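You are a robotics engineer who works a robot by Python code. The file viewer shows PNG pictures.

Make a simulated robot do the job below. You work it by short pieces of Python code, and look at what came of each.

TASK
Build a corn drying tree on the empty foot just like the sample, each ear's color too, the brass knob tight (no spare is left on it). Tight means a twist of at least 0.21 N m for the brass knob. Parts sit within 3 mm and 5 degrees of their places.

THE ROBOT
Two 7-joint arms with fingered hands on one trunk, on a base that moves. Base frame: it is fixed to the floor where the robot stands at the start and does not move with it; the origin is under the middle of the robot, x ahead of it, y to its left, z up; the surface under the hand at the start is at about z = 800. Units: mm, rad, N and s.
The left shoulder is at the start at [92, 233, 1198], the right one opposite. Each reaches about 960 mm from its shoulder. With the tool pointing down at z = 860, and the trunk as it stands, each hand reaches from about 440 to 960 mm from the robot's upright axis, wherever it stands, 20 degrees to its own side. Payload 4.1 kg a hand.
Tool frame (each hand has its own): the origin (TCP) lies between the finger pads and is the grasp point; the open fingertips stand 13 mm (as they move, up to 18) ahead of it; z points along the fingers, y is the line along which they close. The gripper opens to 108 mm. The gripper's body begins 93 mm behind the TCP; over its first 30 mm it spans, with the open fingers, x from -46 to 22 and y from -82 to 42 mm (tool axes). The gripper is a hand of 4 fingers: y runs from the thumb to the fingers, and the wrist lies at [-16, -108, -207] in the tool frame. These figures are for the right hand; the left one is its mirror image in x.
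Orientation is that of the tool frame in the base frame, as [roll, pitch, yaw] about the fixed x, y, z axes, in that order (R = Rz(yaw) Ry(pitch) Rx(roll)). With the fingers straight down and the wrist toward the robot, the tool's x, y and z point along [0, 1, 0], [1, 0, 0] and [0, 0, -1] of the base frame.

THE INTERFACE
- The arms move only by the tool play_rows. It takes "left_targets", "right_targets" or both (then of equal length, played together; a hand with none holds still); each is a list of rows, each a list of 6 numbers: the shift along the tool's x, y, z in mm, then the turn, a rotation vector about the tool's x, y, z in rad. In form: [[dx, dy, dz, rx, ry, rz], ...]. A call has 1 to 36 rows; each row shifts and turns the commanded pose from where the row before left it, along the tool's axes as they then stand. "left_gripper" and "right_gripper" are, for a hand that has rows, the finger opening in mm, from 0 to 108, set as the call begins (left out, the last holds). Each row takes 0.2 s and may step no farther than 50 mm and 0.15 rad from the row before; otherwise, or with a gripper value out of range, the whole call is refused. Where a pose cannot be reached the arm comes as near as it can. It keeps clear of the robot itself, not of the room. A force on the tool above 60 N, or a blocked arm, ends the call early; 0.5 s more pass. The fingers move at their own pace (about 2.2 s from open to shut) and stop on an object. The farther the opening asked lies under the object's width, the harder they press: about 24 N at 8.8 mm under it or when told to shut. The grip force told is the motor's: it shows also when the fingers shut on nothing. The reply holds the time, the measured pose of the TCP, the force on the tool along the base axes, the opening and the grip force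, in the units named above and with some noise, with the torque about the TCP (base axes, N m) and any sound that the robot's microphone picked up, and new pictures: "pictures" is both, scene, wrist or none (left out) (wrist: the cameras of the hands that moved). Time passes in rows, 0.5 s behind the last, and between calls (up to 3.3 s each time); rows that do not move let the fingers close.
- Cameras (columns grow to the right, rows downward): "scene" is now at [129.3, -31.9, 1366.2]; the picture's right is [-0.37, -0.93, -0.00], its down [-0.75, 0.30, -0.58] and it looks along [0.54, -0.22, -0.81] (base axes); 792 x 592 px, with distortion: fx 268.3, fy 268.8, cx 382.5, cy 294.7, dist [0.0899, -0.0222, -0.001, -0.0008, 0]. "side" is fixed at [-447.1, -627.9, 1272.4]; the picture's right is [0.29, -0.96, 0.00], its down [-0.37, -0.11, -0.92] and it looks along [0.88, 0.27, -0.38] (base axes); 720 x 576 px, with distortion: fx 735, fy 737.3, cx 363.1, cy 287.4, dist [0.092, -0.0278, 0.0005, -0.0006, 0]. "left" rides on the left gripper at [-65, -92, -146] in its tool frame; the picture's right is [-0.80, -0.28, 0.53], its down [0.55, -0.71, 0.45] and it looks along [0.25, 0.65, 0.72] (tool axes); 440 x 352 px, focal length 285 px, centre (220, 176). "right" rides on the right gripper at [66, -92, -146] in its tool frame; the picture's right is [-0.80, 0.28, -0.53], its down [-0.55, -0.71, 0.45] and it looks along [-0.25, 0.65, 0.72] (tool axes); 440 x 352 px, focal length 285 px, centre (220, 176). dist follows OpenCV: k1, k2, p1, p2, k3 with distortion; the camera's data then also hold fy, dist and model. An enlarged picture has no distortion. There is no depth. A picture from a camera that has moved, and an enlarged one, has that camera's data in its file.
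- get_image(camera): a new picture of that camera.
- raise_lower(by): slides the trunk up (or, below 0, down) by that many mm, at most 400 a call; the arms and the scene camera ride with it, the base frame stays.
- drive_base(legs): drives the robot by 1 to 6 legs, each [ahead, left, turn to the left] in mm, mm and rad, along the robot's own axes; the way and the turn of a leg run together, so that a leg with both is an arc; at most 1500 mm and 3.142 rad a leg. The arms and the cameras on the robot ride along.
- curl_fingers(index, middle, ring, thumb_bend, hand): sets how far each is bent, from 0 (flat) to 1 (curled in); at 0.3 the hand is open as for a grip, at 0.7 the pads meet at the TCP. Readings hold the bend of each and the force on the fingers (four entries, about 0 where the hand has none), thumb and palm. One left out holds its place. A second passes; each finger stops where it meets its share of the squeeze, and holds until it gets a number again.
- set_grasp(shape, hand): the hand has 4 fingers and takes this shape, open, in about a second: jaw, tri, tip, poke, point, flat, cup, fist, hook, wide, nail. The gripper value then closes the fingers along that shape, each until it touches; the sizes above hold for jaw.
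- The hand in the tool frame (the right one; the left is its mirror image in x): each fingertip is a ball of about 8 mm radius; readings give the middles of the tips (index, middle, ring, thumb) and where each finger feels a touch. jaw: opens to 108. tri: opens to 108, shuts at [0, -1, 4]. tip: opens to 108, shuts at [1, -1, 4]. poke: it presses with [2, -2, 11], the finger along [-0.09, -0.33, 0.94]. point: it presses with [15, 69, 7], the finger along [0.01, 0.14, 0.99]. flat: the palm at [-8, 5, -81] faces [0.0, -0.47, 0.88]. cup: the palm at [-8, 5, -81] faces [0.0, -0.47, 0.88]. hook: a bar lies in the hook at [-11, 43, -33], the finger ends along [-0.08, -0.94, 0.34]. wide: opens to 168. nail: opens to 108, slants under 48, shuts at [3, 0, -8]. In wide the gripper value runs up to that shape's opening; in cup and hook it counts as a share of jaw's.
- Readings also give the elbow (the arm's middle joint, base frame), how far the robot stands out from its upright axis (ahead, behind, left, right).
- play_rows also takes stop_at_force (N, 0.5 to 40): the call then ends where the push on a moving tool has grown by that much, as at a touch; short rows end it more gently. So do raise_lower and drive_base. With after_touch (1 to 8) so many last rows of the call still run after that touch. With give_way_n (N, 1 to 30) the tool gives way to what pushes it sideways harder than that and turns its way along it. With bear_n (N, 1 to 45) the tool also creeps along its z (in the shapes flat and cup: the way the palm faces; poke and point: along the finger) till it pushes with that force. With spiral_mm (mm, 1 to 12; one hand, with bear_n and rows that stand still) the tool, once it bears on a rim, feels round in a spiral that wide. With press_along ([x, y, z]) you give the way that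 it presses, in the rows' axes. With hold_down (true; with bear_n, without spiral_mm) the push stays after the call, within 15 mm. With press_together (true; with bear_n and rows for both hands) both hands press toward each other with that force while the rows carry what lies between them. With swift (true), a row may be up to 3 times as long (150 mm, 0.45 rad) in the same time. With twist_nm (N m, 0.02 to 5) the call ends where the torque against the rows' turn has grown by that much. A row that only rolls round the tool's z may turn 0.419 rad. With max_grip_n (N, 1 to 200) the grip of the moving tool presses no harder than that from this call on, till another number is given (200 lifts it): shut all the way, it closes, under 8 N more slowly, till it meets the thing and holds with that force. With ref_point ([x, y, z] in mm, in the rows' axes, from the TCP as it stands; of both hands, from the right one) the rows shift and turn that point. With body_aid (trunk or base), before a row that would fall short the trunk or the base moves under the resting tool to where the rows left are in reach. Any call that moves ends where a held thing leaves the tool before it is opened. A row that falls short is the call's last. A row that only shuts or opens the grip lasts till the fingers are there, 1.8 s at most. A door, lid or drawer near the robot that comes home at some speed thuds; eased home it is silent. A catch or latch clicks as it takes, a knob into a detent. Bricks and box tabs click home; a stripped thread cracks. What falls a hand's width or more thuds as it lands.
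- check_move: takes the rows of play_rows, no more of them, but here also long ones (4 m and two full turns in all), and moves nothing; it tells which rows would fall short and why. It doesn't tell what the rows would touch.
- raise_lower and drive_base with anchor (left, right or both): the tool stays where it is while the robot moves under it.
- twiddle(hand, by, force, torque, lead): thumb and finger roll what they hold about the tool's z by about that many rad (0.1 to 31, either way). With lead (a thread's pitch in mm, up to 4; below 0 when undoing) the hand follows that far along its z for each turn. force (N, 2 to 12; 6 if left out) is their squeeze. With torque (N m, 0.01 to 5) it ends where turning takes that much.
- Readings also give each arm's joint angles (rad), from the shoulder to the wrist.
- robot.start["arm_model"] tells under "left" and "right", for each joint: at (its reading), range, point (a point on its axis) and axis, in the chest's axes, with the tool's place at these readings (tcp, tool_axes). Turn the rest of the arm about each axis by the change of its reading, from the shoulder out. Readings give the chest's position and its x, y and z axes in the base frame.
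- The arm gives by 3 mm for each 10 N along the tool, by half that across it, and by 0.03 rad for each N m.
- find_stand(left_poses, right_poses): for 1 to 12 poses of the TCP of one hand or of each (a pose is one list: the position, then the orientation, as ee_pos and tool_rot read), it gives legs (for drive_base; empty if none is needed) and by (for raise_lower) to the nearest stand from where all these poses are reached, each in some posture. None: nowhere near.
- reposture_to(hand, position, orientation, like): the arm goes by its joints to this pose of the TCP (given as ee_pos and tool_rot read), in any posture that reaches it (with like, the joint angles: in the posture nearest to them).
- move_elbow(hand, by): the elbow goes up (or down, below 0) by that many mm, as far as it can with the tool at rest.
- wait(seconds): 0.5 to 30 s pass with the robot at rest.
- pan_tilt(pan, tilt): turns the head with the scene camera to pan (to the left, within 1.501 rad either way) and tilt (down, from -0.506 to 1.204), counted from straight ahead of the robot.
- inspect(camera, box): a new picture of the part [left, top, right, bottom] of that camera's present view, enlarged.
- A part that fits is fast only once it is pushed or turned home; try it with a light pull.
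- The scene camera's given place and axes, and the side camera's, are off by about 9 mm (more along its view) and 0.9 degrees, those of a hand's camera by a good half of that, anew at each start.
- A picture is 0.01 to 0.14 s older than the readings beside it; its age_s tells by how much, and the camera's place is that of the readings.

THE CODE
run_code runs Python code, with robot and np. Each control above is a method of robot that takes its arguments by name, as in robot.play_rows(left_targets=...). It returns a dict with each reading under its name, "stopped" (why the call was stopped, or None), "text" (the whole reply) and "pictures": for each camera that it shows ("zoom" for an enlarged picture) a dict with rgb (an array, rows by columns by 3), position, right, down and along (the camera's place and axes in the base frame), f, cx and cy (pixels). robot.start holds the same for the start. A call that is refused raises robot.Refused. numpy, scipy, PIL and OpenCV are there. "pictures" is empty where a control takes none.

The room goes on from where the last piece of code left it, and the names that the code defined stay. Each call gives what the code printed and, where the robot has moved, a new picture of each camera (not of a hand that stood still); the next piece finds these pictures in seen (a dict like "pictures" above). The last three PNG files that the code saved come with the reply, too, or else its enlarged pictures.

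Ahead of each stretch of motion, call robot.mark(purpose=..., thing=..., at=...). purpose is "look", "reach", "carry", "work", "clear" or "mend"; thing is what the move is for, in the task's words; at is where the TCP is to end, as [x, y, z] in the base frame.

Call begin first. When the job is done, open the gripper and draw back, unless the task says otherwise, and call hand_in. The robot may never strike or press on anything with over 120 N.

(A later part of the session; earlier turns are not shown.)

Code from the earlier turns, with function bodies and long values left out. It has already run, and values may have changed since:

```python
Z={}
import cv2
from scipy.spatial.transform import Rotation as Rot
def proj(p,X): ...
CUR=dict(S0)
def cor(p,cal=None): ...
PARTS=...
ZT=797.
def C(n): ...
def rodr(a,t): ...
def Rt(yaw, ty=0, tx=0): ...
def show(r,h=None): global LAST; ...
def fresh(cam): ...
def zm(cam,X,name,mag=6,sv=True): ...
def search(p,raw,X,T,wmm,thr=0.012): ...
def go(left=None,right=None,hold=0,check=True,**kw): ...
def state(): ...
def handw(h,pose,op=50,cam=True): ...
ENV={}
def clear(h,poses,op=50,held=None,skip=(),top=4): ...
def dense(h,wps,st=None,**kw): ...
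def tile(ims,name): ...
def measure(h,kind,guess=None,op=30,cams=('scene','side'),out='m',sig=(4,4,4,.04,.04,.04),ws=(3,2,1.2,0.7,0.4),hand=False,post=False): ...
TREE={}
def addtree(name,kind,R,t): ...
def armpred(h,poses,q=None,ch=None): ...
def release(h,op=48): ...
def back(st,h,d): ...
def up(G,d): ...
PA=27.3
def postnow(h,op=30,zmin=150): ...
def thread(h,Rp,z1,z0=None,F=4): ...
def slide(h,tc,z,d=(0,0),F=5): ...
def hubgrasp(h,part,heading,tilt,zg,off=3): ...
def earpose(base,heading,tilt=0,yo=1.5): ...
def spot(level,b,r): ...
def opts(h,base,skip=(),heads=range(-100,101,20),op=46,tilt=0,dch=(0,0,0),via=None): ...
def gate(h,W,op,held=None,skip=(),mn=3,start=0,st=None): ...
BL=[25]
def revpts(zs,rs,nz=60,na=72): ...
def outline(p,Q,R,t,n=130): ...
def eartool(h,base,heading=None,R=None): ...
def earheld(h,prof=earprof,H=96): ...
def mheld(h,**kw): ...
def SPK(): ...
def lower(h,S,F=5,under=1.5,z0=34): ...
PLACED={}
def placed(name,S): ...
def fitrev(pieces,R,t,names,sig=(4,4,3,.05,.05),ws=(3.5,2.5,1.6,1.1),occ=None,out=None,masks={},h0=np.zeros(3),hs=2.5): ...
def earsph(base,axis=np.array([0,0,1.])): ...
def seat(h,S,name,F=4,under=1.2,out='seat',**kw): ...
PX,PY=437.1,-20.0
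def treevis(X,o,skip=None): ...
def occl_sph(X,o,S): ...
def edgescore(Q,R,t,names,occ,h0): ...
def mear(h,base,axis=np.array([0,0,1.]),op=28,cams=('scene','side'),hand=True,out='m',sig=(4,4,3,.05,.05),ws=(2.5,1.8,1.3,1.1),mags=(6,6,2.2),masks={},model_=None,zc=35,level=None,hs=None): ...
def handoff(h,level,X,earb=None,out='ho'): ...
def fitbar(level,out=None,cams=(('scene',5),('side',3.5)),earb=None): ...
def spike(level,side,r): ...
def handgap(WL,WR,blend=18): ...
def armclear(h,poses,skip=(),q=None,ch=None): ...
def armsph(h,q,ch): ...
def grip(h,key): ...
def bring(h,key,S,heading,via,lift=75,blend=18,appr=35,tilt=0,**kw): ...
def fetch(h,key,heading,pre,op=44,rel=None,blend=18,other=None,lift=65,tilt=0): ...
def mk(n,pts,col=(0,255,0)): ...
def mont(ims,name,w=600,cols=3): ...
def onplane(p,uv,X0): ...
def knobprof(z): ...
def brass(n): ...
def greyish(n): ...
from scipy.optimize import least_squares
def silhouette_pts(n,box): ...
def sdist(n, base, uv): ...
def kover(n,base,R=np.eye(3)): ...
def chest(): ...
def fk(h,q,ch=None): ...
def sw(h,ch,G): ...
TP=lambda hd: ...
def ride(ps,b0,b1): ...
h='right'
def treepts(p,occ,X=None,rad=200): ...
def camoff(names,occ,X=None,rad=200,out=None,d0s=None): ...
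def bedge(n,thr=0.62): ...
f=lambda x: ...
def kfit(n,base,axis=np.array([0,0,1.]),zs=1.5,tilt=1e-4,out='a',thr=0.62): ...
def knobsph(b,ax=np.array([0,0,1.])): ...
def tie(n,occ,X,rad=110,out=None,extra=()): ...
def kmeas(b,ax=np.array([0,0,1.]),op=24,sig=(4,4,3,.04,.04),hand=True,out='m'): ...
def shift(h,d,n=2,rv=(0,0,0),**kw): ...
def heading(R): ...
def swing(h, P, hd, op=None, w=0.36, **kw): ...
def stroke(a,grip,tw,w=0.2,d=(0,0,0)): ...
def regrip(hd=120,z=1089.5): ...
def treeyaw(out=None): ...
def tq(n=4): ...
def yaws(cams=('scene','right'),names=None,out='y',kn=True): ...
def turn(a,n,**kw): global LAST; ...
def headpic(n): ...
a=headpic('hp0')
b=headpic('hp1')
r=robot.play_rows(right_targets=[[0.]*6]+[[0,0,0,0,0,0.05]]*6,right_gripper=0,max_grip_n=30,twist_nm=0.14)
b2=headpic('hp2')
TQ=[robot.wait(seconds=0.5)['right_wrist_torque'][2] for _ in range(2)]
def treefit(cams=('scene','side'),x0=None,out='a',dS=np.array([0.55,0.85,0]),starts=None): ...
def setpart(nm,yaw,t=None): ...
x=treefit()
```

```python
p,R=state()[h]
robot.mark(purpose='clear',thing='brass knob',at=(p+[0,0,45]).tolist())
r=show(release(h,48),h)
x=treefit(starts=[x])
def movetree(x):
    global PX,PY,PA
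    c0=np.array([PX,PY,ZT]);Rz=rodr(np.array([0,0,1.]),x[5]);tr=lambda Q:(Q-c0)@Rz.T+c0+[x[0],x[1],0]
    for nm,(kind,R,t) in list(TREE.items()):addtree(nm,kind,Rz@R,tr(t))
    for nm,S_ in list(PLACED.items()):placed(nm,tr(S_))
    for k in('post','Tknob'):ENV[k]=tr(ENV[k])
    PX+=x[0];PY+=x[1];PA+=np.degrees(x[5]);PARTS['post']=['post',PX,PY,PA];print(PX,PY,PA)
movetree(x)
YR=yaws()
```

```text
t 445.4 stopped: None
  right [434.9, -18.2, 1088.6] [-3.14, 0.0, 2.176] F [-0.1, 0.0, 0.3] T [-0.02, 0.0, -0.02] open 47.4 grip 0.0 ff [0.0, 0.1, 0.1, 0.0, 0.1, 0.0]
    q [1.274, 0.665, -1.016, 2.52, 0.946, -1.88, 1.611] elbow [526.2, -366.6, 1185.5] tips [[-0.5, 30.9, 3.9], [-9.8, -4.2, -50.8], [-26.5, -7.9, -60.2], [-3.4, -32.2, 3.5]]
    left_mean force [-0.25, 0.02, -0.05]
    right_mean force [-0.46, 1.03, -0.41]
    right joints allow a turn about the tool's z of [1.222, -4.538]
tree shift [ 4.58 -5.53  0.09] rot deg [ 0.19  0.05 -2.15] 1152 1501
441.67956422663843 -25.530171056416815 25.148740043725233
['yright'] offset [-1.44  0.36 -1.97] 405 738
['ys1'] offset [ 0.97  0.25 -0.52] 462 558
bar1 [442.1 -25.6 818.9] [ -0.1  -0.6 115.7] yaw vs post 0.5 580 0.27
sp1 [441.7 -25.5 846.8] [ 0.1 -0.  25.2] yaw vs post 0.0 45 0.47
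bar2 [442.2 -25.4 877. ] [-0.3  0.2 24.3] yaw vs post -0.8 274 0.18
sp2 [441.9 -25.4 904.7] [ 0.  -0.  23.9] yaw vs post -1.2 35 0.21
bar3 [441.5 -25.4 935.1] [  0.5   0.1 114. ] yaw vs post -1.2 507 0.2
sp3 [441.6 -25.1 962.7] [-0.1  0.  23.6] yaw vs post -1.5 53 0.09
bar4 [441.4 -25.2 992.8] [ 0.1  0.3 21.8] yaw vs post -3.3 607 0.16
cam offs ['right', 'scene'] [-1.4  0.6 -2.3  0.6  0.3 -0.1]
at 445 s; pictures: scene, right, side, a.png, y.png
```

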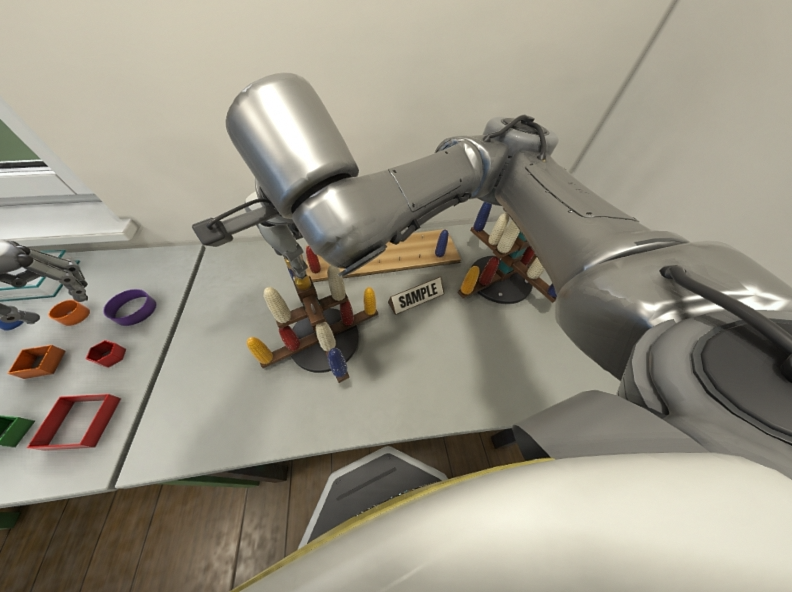

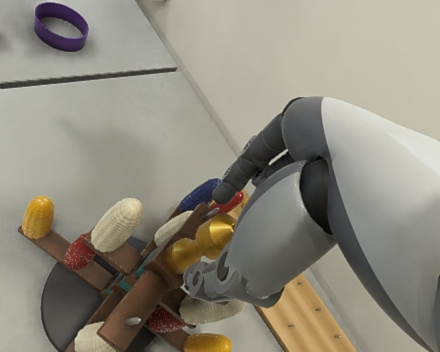

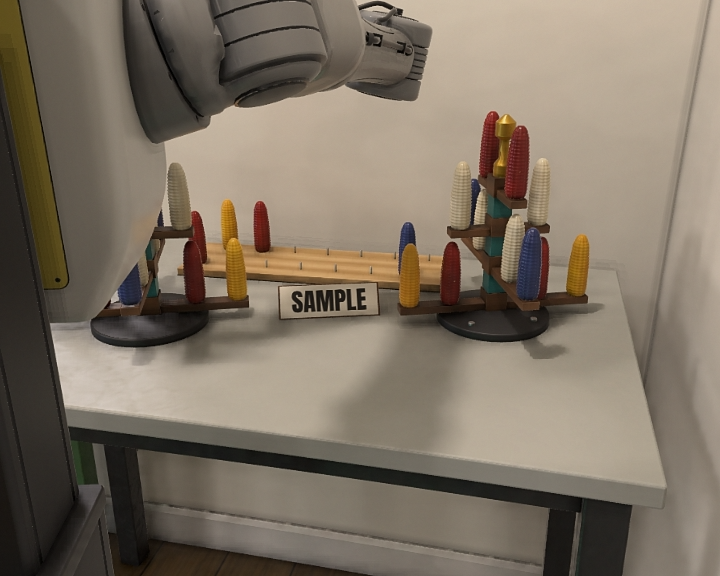

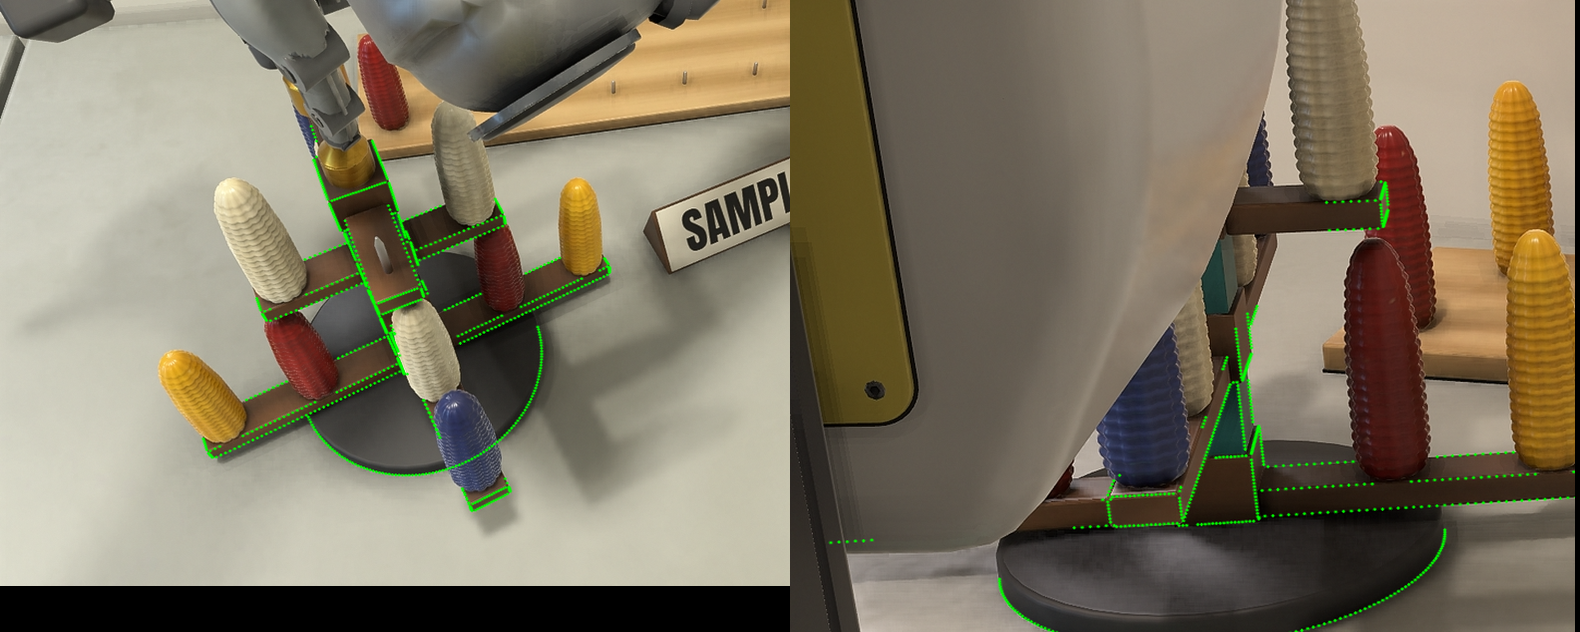

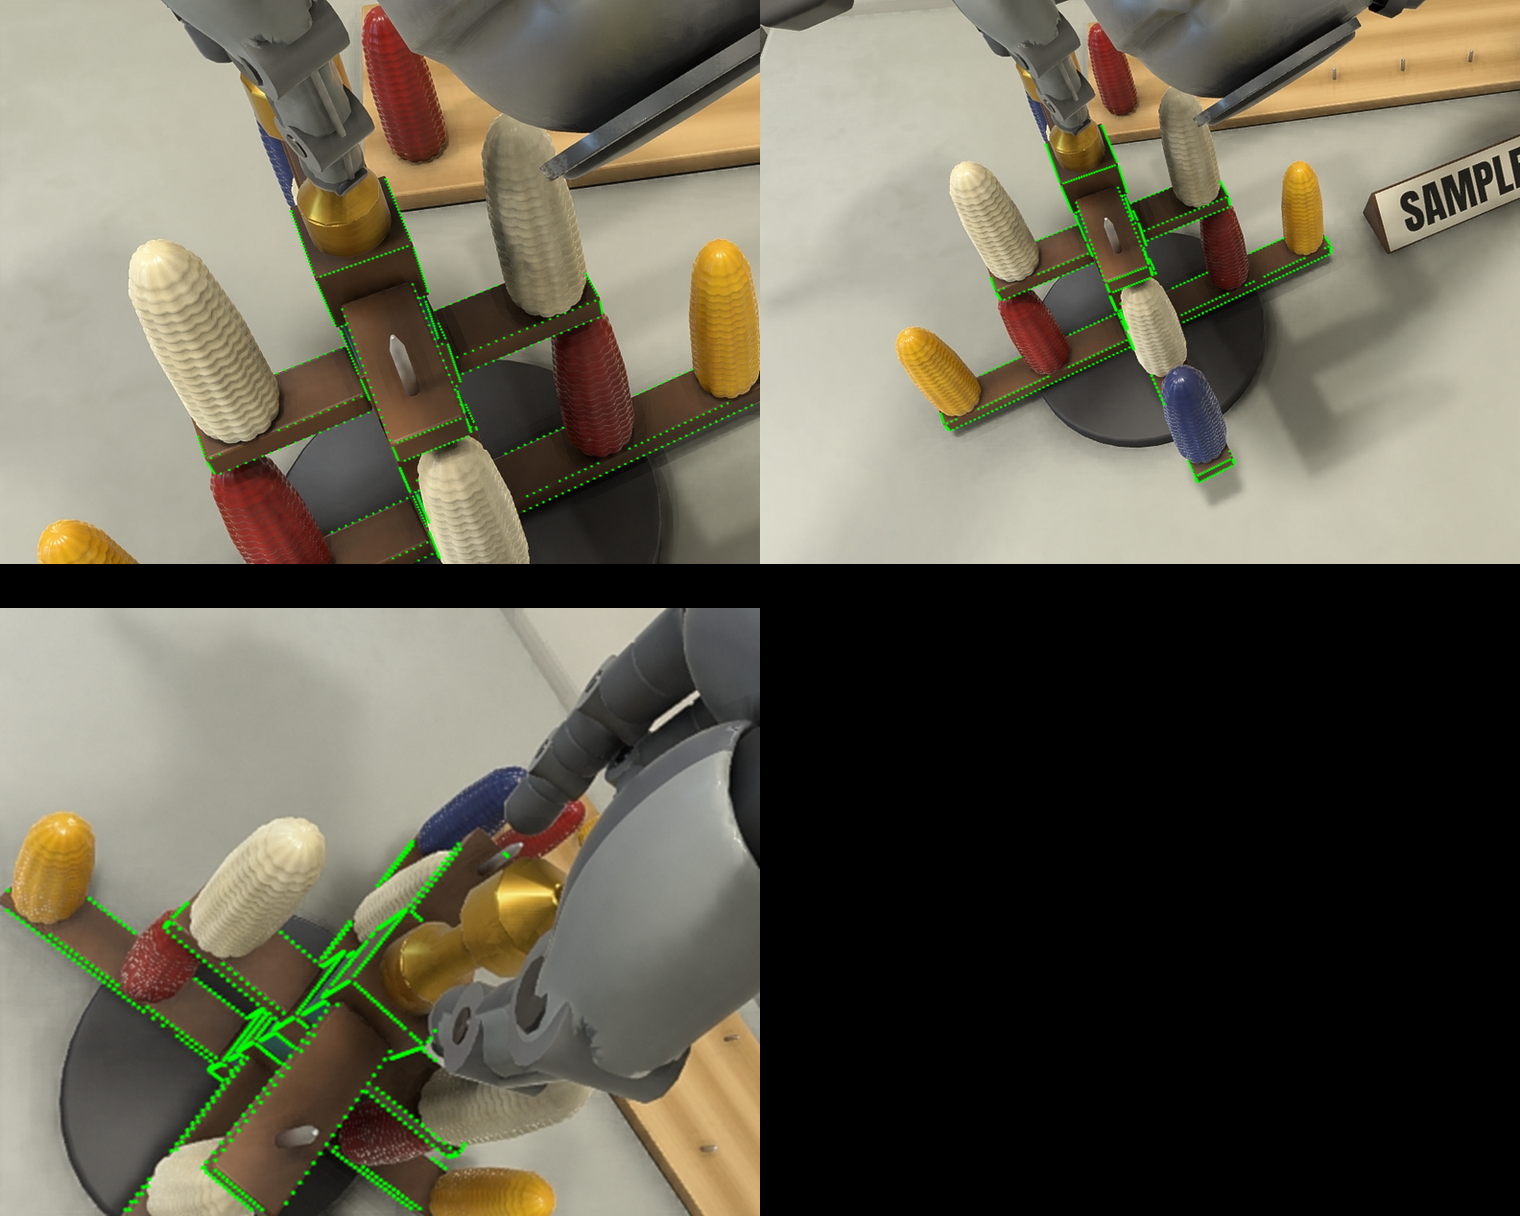

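```python
setpart('bar4',21.75,[441.45,-25.2,992.75])
st=state();p,R=st[h]
kind,R4,t4=TREE['bar4']
for hd in(80,95,110):
    N0=(t4+R4@[65,0,0]+[0,0,10]-[2,0,0.5],Rt(hd));N0=(N0[0]+N0[1][:,1]*5,N0[1])
    W=[(p+[2,-2,42],Rt(40)),(N0[0]+[8,3,125],Rt(hd-15)),(N0[0]+[6,2,70],N0[1]),N0];BL[0]=14
    dd=dense(h,W,blend=14);print(hd,clear(h,dd[4:],48,top=5),armclear(h,dd[::2]))
```

```text
80 [(('hand', 'Tbar4'), (2.6, 36)), (('hand', 'Tknob'), (11.0, 6)), (('hand', 'Ef68'), (21.6, 36)), (('hand', 'Er58'), (25.4, 36)), (('hand', 'Tsp3'), (28.9, 36))] ([('sample', (28, 20)), ('Tknob', (62, 20)), ('Er58', (93, 20))], 'margin', np.float64(0.0), 'err', np.float64(0.0), 'end q', array([ 0.96,  0.7 , -0.87,  2.22,  1.05, -1.33,  0.45]), 'elbow', array([ 497., -427., 1088.]))
95 [(('hand', 'Tbar4'), (4.8, 46)), (('hand', 'Tknob'), (11.9, 10)), (('hand', 'Ef68'), (20.8, 46)), (('hand', 'Er58'), (31.9, 46)), (('hand', 'Tsp3'), (36.0, 46))] ([('sample', (29, 25)), ('Tknob', (72, 25)), ('Er58', (99, 25))], 'margin', np.float64(0.0), 'err', np.float64(0.0), 'end q', array([ 0.97,  0.7 , -0.82,  2.15,  1.26, -1.31,  0.12]), 'elbow', array([ 498., -424., 1090.]))
110 [(('hand', 'Tbar4'), (5.1, 56)), (('hand', 'Tknob'), (12.7, 12)), (('hand', 'Ef68'), (19.7, 56)), (('hand', 'El58'), (36.2, 56)), (('hand', 'Tsp3'), (39.9, 56))] ([('sample', (33, 30)), ('Tknob', (81, 30)), ('Er58', (107, 30))], 'margin', np.float64(0.0), 'err', np.float64(0.0), 'end q', array([ 0.99,  0.67, -0.77,  2.06,  1.45, -1.35, -0.19]), 'elbow', array([ 501., -412., 1092.]))
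at 445 s; pictures: none, as the robot has not moved
```

```python
hd=108
N0=(t4+R4@[65,0,0]+[0,0,10]-[2,0,0.5],Rt(hd));N0=(N0[0]+N0[1][:,1]*5,N0[1])
L1=(N0[0]+[2,2,128],Rt(75))
W=[(p+[2,-2,42],Rt(40)),L1];BL[0]=14
gate(h,W,48,start=3)
r=go(right=W,blend=14);assert not r['stopped']
r=show(robot.move_elbow(hand='right',by=70),h)
W=[(N0[0]+[6,2,75],N0[1]),N0];dd=dense(h,W,blend=14);print(clear(h,dd,48,top=5),armclear(h,dd[::2]))
```

```text
[(('hand', 'Tknob'), (12.5, 10)), (('hand', 'El58'), (74.4, 0)), (('hand', 'Tbar4'), (74.4, 0)), (('hand', 'post'), (74.5, 0))] ([('sample', (76, 13)), ('Tknob', (140, 0)), ('Er58', (188, 0))], 'margin', np.float64(0.0), 'err', np.float64(0.0), 'end q', array([ 1.19,  0.72, -0.72,  2.22,  1.26, -1.5 ,  0.62]), 'elbow', array([ 524., -401., 1170.]))
10 rows
t 447.7 stopped: None
  right [501.5, 5.4, 1132.0] [-3.136, 0.001, 2.878] F [-0.2, 0.1, 0.4] T [0.02, 0.02, 0.01] open 47.7 grip 0.0 ff [0.0, 0.1, 0.1, 0.0, 0.1, 0.1]
    q [1.312, 0.84, -0.894, 2.232, 1.309, -1.325, 0.667] elbow [522.8, -427.8, 1227.3] tips [[-0.5, 30.9, 3.9], [-9.8, -4.2, -50.8], [-26.5, -7.9, -60.2], [-3.4, -32.2, 3.5]]
    right joints allow a turn about the tool's z of [2.967, -3.491]
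t 448.6 stopped: None
  right [501.0, 5.4, 1132.3] [-3.133, 0.002, 2.877] F [0.1, 1.4, -0.9] T [-0.01, -0.03, 0.03] open 47.7 grip 0.0 ff [0.1, 0.0, 0.0, 0.0, 0.1, 0.0]
    q [1.473, 0.941, -1.101, 2.239, 1.351, -1.134, 0.712] elbow [519.7, -443.4, 1284.8] tips [[-0.5, 30.9, 3.9], [-9.8, -4.2, -50.8], [-26.5, -7.9, -60.2], [-3.4, -32.2, 3.5]]
[(('hand', 'Tbar4'), (5.2, 31)), (('hand', 'Ef68'), (19.9, 31)), (('hand', 'Tknob'), (26.9, 31)), (('hand', 'El58'), (37.8, 31)), (('hand', 'Er58'), (39.2, 31))] ([('sample', (79, 15)), ('Tknob', (86, 15)), ('Er58', (113, 15))], 'margin', np.float64(0.29), 'err', np.float64(0.0), 'end q', array([ 1.27,  0.86, -1.14,  2.08,  1.59, -0.98, -0.12]), 'elbow', array([ 523., -437., 1207.]))
at 449 s; pictures: scene, right, side
```

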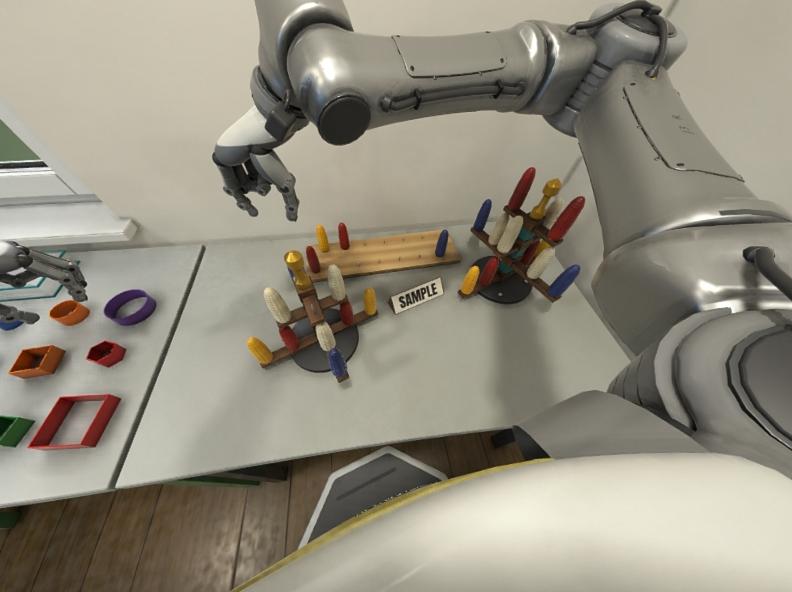

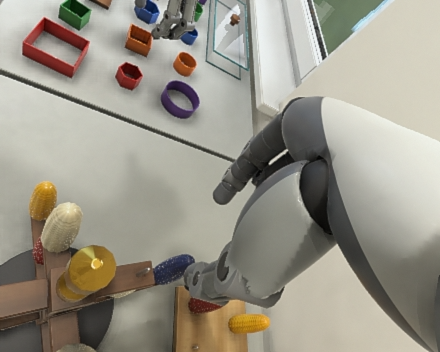

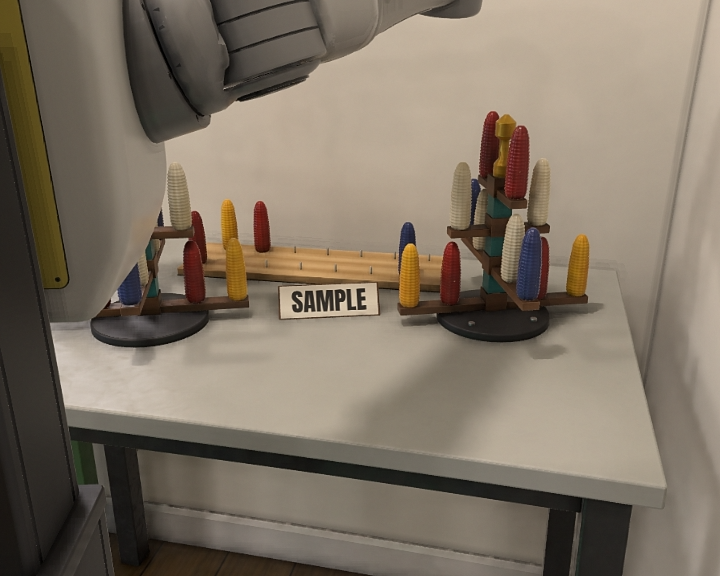

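```python
fresh('scene');zm('scene',np.array([PX,PY,1085.]),'kf0',16,False)
robot.mark(purpose='reach',thing='short bar',at=N0[0].tolist())
r=go(right=W,blend=14);assert not r['stopped']
YR=yaws()
st=state();print(st[h][0],N0[0])
```

```text
10 rows
t 451.1 stopped: None
  right [498.9, 2.3, 1003.8] [3.138, 0.005, -2.829] F [0.4, 0.3, -0.2] T [-0.02, -0.03, 0.01] open 47.7 grip 0.0 ff [0.0, 0.0, 0.0, 0.1, 0.0, 0.0]
    q [1.255, 0.864, -1.154, 2.091, 1.552, -0.965, -0.119] elbow [521.1, -442.3, 1204.8] tips [[-0.5, 30.9, 3.9], [-9.8, -4.2, -50.8], [-26.5, -7.9, -60.2], [-3.4, -32.2, 3.5]]
    right joints allow a turn about the tool's z of [2.618, -3.142]
['yright'] offset [-1.77  0.11  0.1 ] 397 598
['ys1'] offset [0.39 0.17 0.39] 473 561
bar1 [441.7 -25.7 819. ] [ -0.2  -0.7 115.8] yaw vs post 0.6 391 0.17
sp1 [441.7 -25.3 846.8] [-0.1 -0.  23.2] yaw vs post -2.0 34 0.17
bar2 [442.1 -25.4 876.9] [-0.1 -0.1 24.4] yaw vs post -0.8 281 0.18
sp2 [442.  -25.3 904.7] [ 0.   0.  28.8] yaw vs post 3.6 14 0.07
bar3 [441.5 -25.5 935. ] [ -0.   0. 114.] yaw vs post -1.1 439 0.18
sp3 [441.8 -25.4 962.7] [ 0.1 -0.1 22.1] yaw vs post -3.1 62 0.14
bar4 [441.5 -25.3 992.8] [-0.   0.1 21.7] yaw vs post -3.4 604 0.16
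cam offs ['right', 'scene'] [-1.6  0.4 -0.3  0.9  0.5 -0.3]
[ 499.49    2.45 1002.22] [ 498.28    3.64 1002.25]
at 451 s; pictures: scene, right, side, y.png
```

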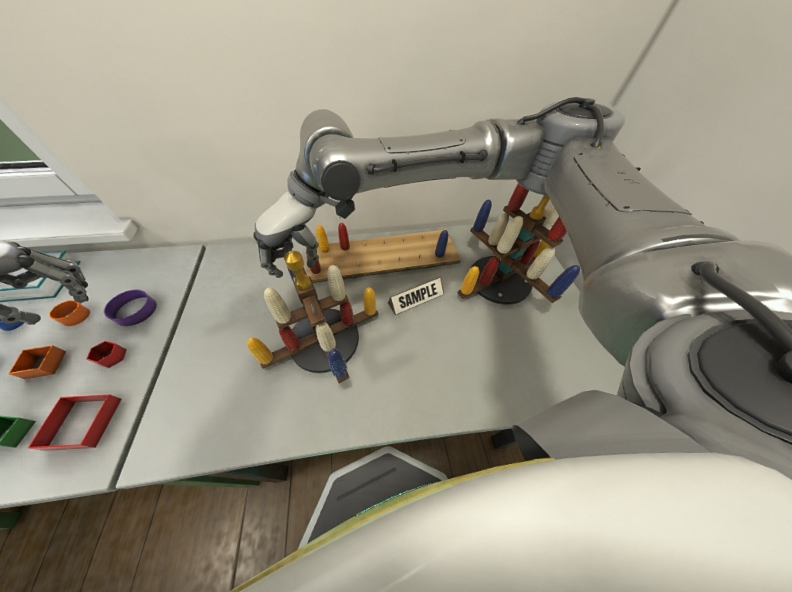

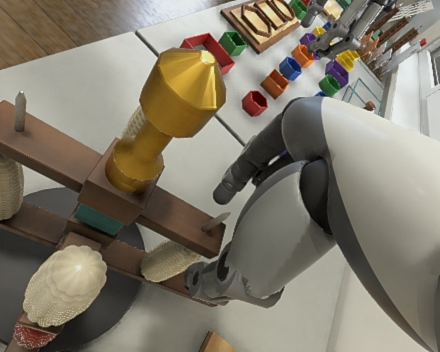

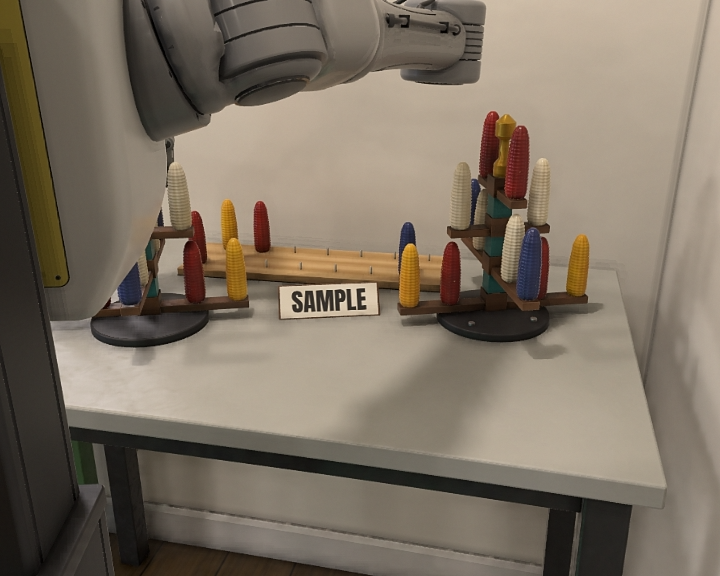

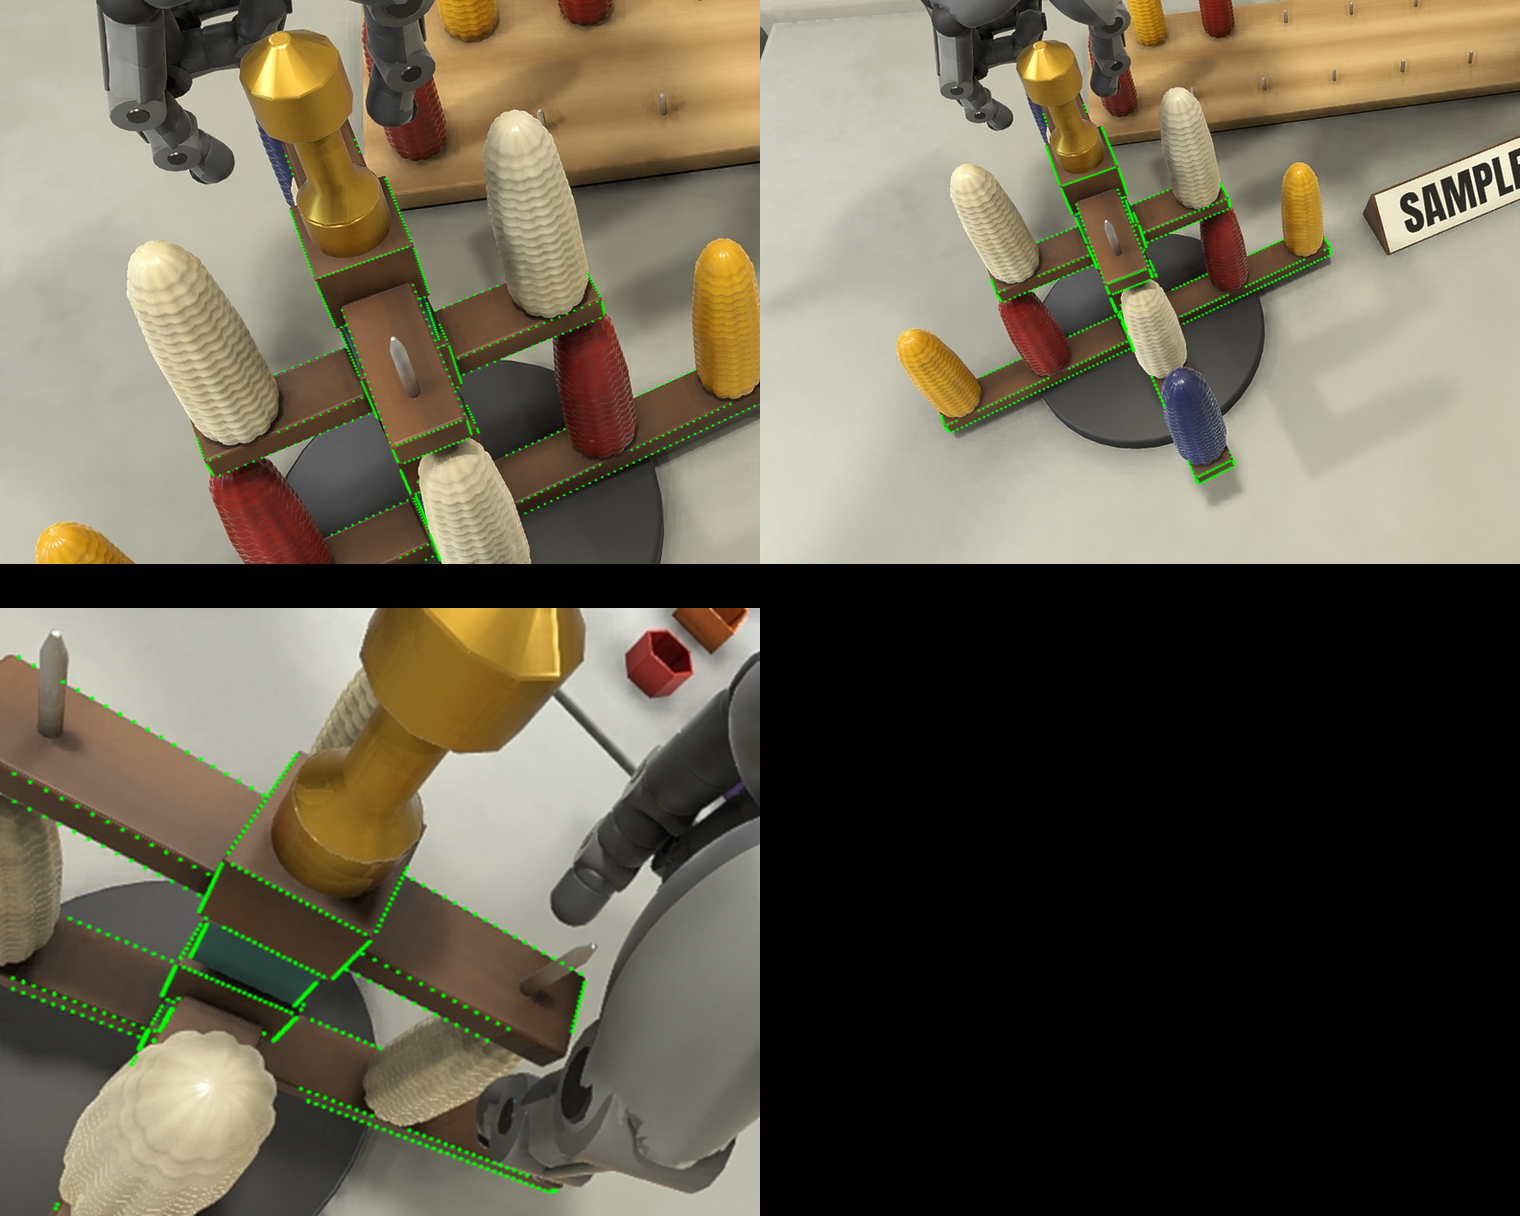

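```python
u=np.array([np.cos(np.radians(114)),np.sin(np.radians(114)),0]);al=R4[:,0]
R=state()[h][1]
robot.mark(purpose='work',thing='short bar',at=(st[h][0]+u*13).tolist())
rows=[np.r_[R.T@(u*3.5-al*1.2),0,0,0].tolist()]*2+[np.r_[R.T@(u*1.2),0,0,0].tolist()]*5+[[0.]*6]*2
r=show(robot.play_rows(right_targets=rows,stop_at_force=6),h)
YR=yaws()
zm('scene',np.array([PX,PY,1085.]),'kf1',16,False);mont([Z['kf0']['rgb'],Z['kf1']['rgb']],'a.png',w=700,cols=2)
```

```text
t 453.4 stopped: None
  right [491.9, 13.4, 1002.6] [3.14, 0.005, -2.829] F [2.1, -4.3, -0.5] T [-0.03, -0.02, -0.01] open 49.9 grip 0.1 ff [0.0, 0.0, 0.0, 0.1, 4.4, 0.1]
    q [1.264, 0.836, -1.159, 2.089, 1.527, -0.969, -0.086] elbow [522.9, -431.2, 1202.0] tips [[-0.5, 30.9, 3.9], [-9.8, -4.2, -50.8], [-26.5, -7.9, -60.2], [-2.2, -33.8, 3.1]]
    left_mean force [0.38, 0.13, 0.17]
    right_mean force [1.06, -3.21, -0.49]
    right_touch [None, None, None, [-3.3, -28.1, 3.1]]
    right joints allow a turn about the tool's z of [2.618, -3.142]
['yright'] offset [-2.53 -0.31  0.19] 379 622
['ys1'] offset [ 0.73  0.15 -0.09] 446 561
bar1 [441.7 -25.6 819. ] [ -0.1  -0.7 115.8] yaw vs post 0.6 424 0.15
sp1 [441.8 -25.4 846.8] [ 0.1  0.  25.9] yaw vs post 0.8 37 0.68
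bar2 [442.  -25.5 877. ] [ 0.   0.1 24.5] yaw vs post -0.7 301 0.16
sp2 [441.6 -25.7 904.7] [ 0.1 -0.  22.7] yaw vs post -2.4 20 0.25
bar3 [441.6 -25.4 935. ] [  0.   -0.  114.5] yaw vs post -0.6 442 0.2
sp3 [441.9 -25.3 962.7] [ 0.  -0.  22.9] yaw vs post -2.2 59 0.09
bar4 [441.6 -25.2 992.8] [-0.1 -0.  22.5] yaw vs post -2.6 583 0.16
cam offs ['right', 'scene'] [-2.6 -0.  -0.6  0.9  0.4 -0.5]
at 453 s; pictures: scene, right, side, y.png, a.png
```

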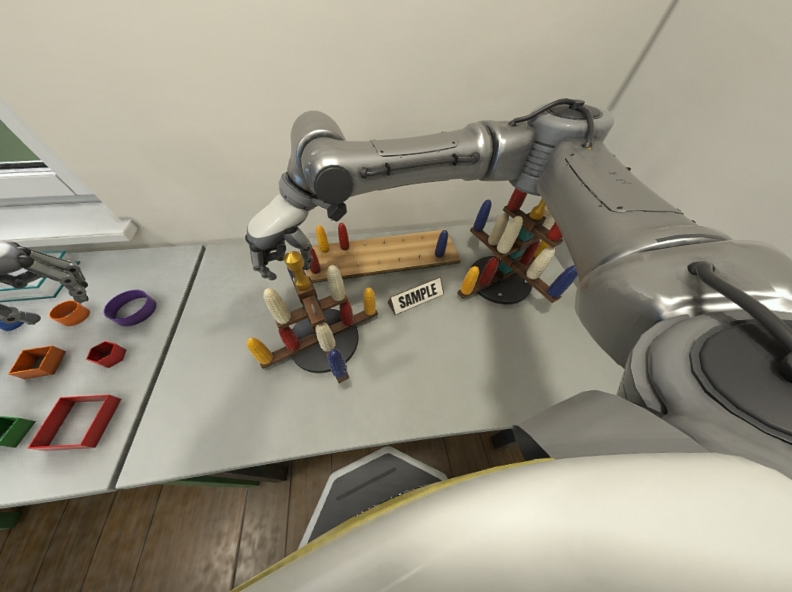

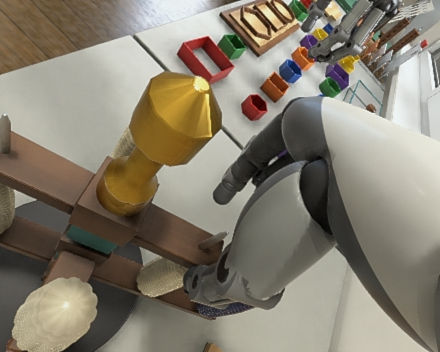

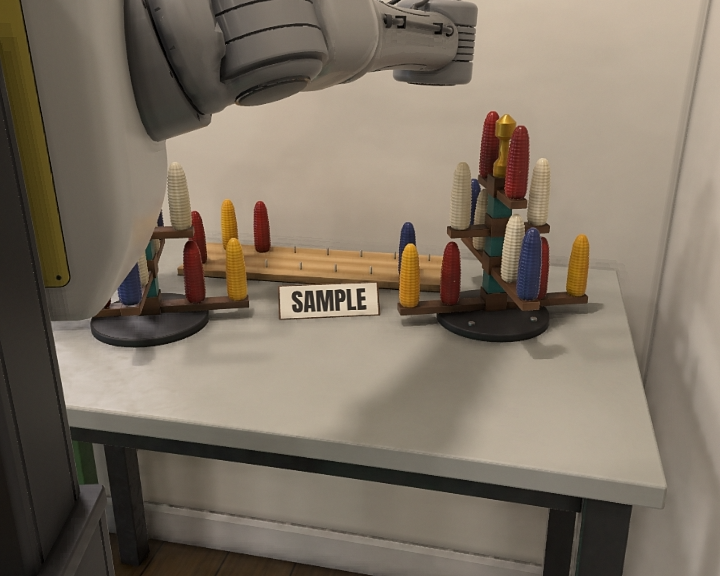

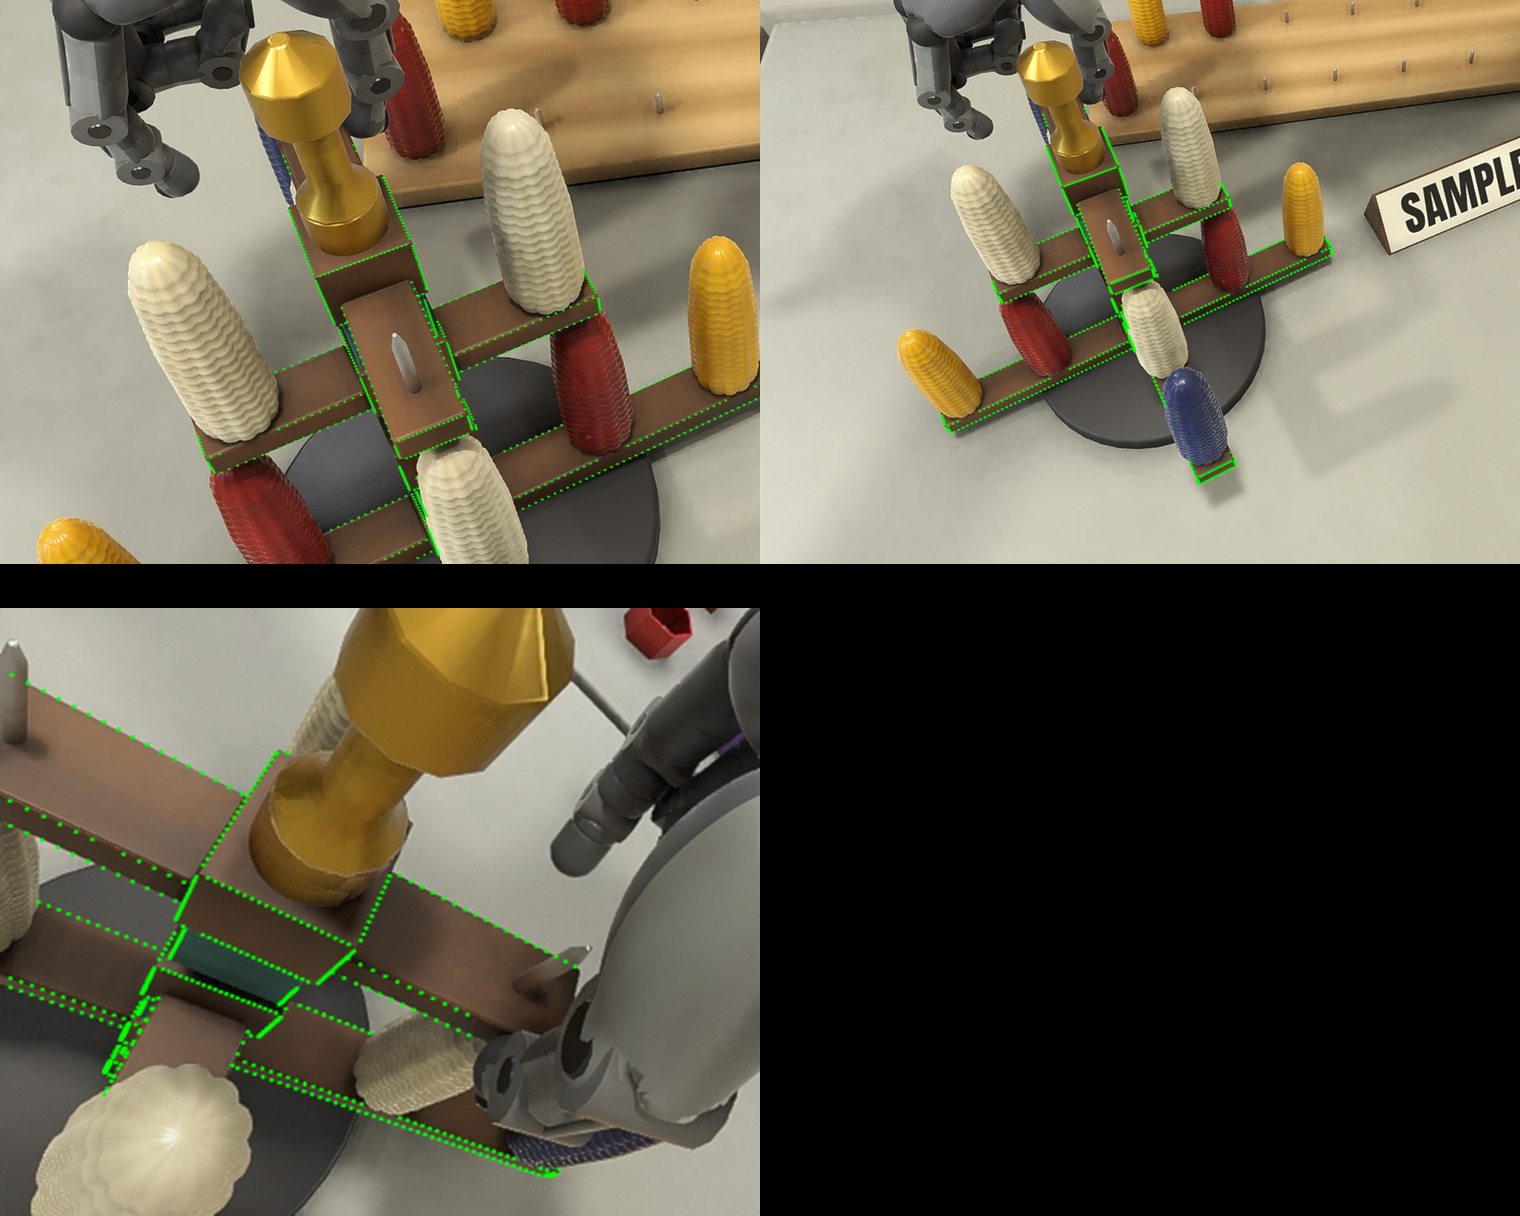

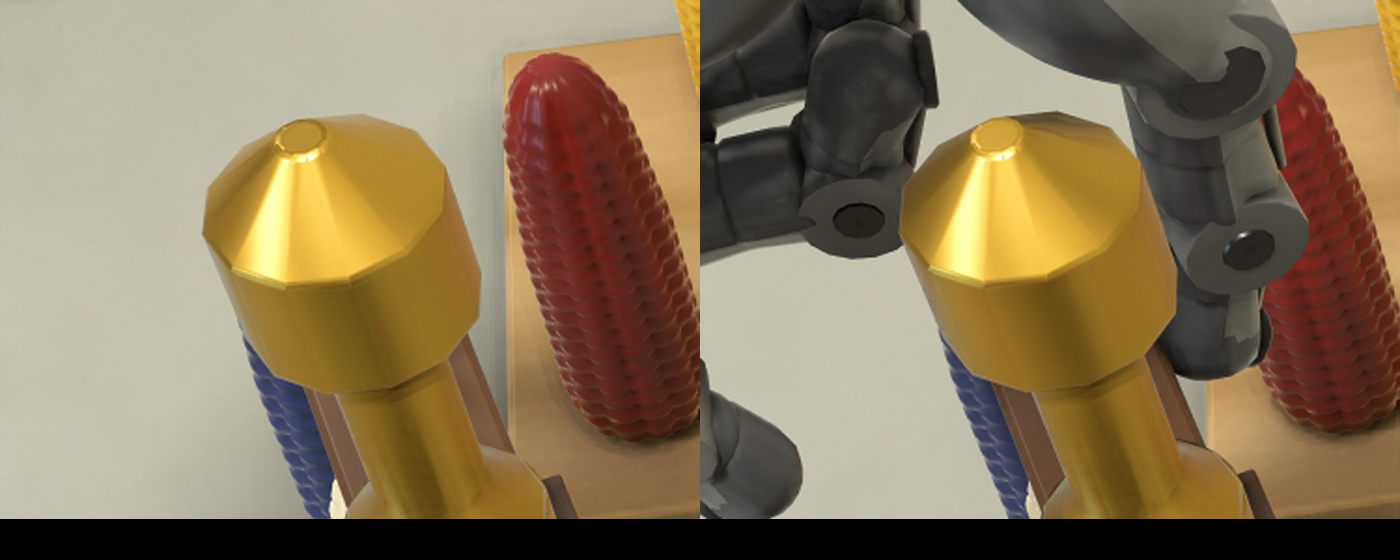

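```python
R=state()[h][1]
rows=[np.r_[R.T@(u*0.6),0,0,0].tolist()]*4+[[0.]*6]*3
r=show(robot.play_rows(right_targets=rows,stop_at_force=3.5),h)
YR=yaws()
zm('scene',np.array([PX,PY,1085.]),'kf1',16,False);mont([Z['kf0']['rgb'],Z['kf1']['rgb']],'a.png',w=700,cols=2)
```

```text
t 455.6 stopped: stopped in row 7 (right hand): the force on the tool changed by as much as was asked; the commanded pose now lies on the row's line, as far along as the tool got
  right [493.0, 11.8, 1002.4] [3.14, 0.007, -2.829] F [3.1, -7.0, -0.5] T [-0.01, -0.02, 0.04] open 46.6 grip 0.1 ff [0.0, 0.0, 0.0, 0.0, 7.3, 0.0]
    q [1.264, 0.836, -1.159, 2.091, 1.527, -0.97, -0.086] elbow [520.6, -430.5, 1205.2] tips [[-0.5, 30.9, 3.9], [-9.8, -4.2, -50.8], [-26.5, -7.9, -60.2], [-3.4, -31.6, 3.1]]
    left_mean force [0.17, 0.14, 0.34]
    right_mean force [3.78, -6.25, 0.17]
    right_touch [None, None, None, [-1.2, -25.8, 3.1]]
    right joints allow a turn about the tool's z of [2.618, -3.142]
    stopped in row 7 (right hand) the force on the tool changed by as much as was asked; the commanded pose now lies on the row's line, as far along as the tool got
['yright'] offset [-3.16  0.55 -0.06] 338 607
['ys1'] offset [0.56 0.12 0.27] 395 559
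bar1 [441.7 -25.5 819.1] [ -0.1  -0.7 115.9] yaw vs post 0.7 425 0.15
sp1 [441.7 -25.6 846.8] [ 0.2 -0.  25.9] yaw vs post 0.8 33 0.34
bar2 [442.1 -25.4 877. ] [ 0.3  0.1 24.6] yaw vs post -0.5 300 0.12
sp2 [441.5 -25.8 904.7] [ 0.1 -0.  22.8] yaw vs post -2.3 19 0.6
bar3 [441.6 -25.3 935. ] [  0.   -0.  114.8] yaw vs post -0.3 432 0.2
sp3 [441.9 -25.2 962.7] [ 0.   0.  23.3] yaw vs post -1.8 60 0.1
bar4 [441.7 -25.1 992.7] [-0.1  0.1 23.5] yaw vs post -1.6 577 0.16
cam offs ['right', 'scene'] [-3.3  0.9 -1.6  0.8  0.3 -0.5]
at 456 s; pictures: scene, side, y.png, a.png
```

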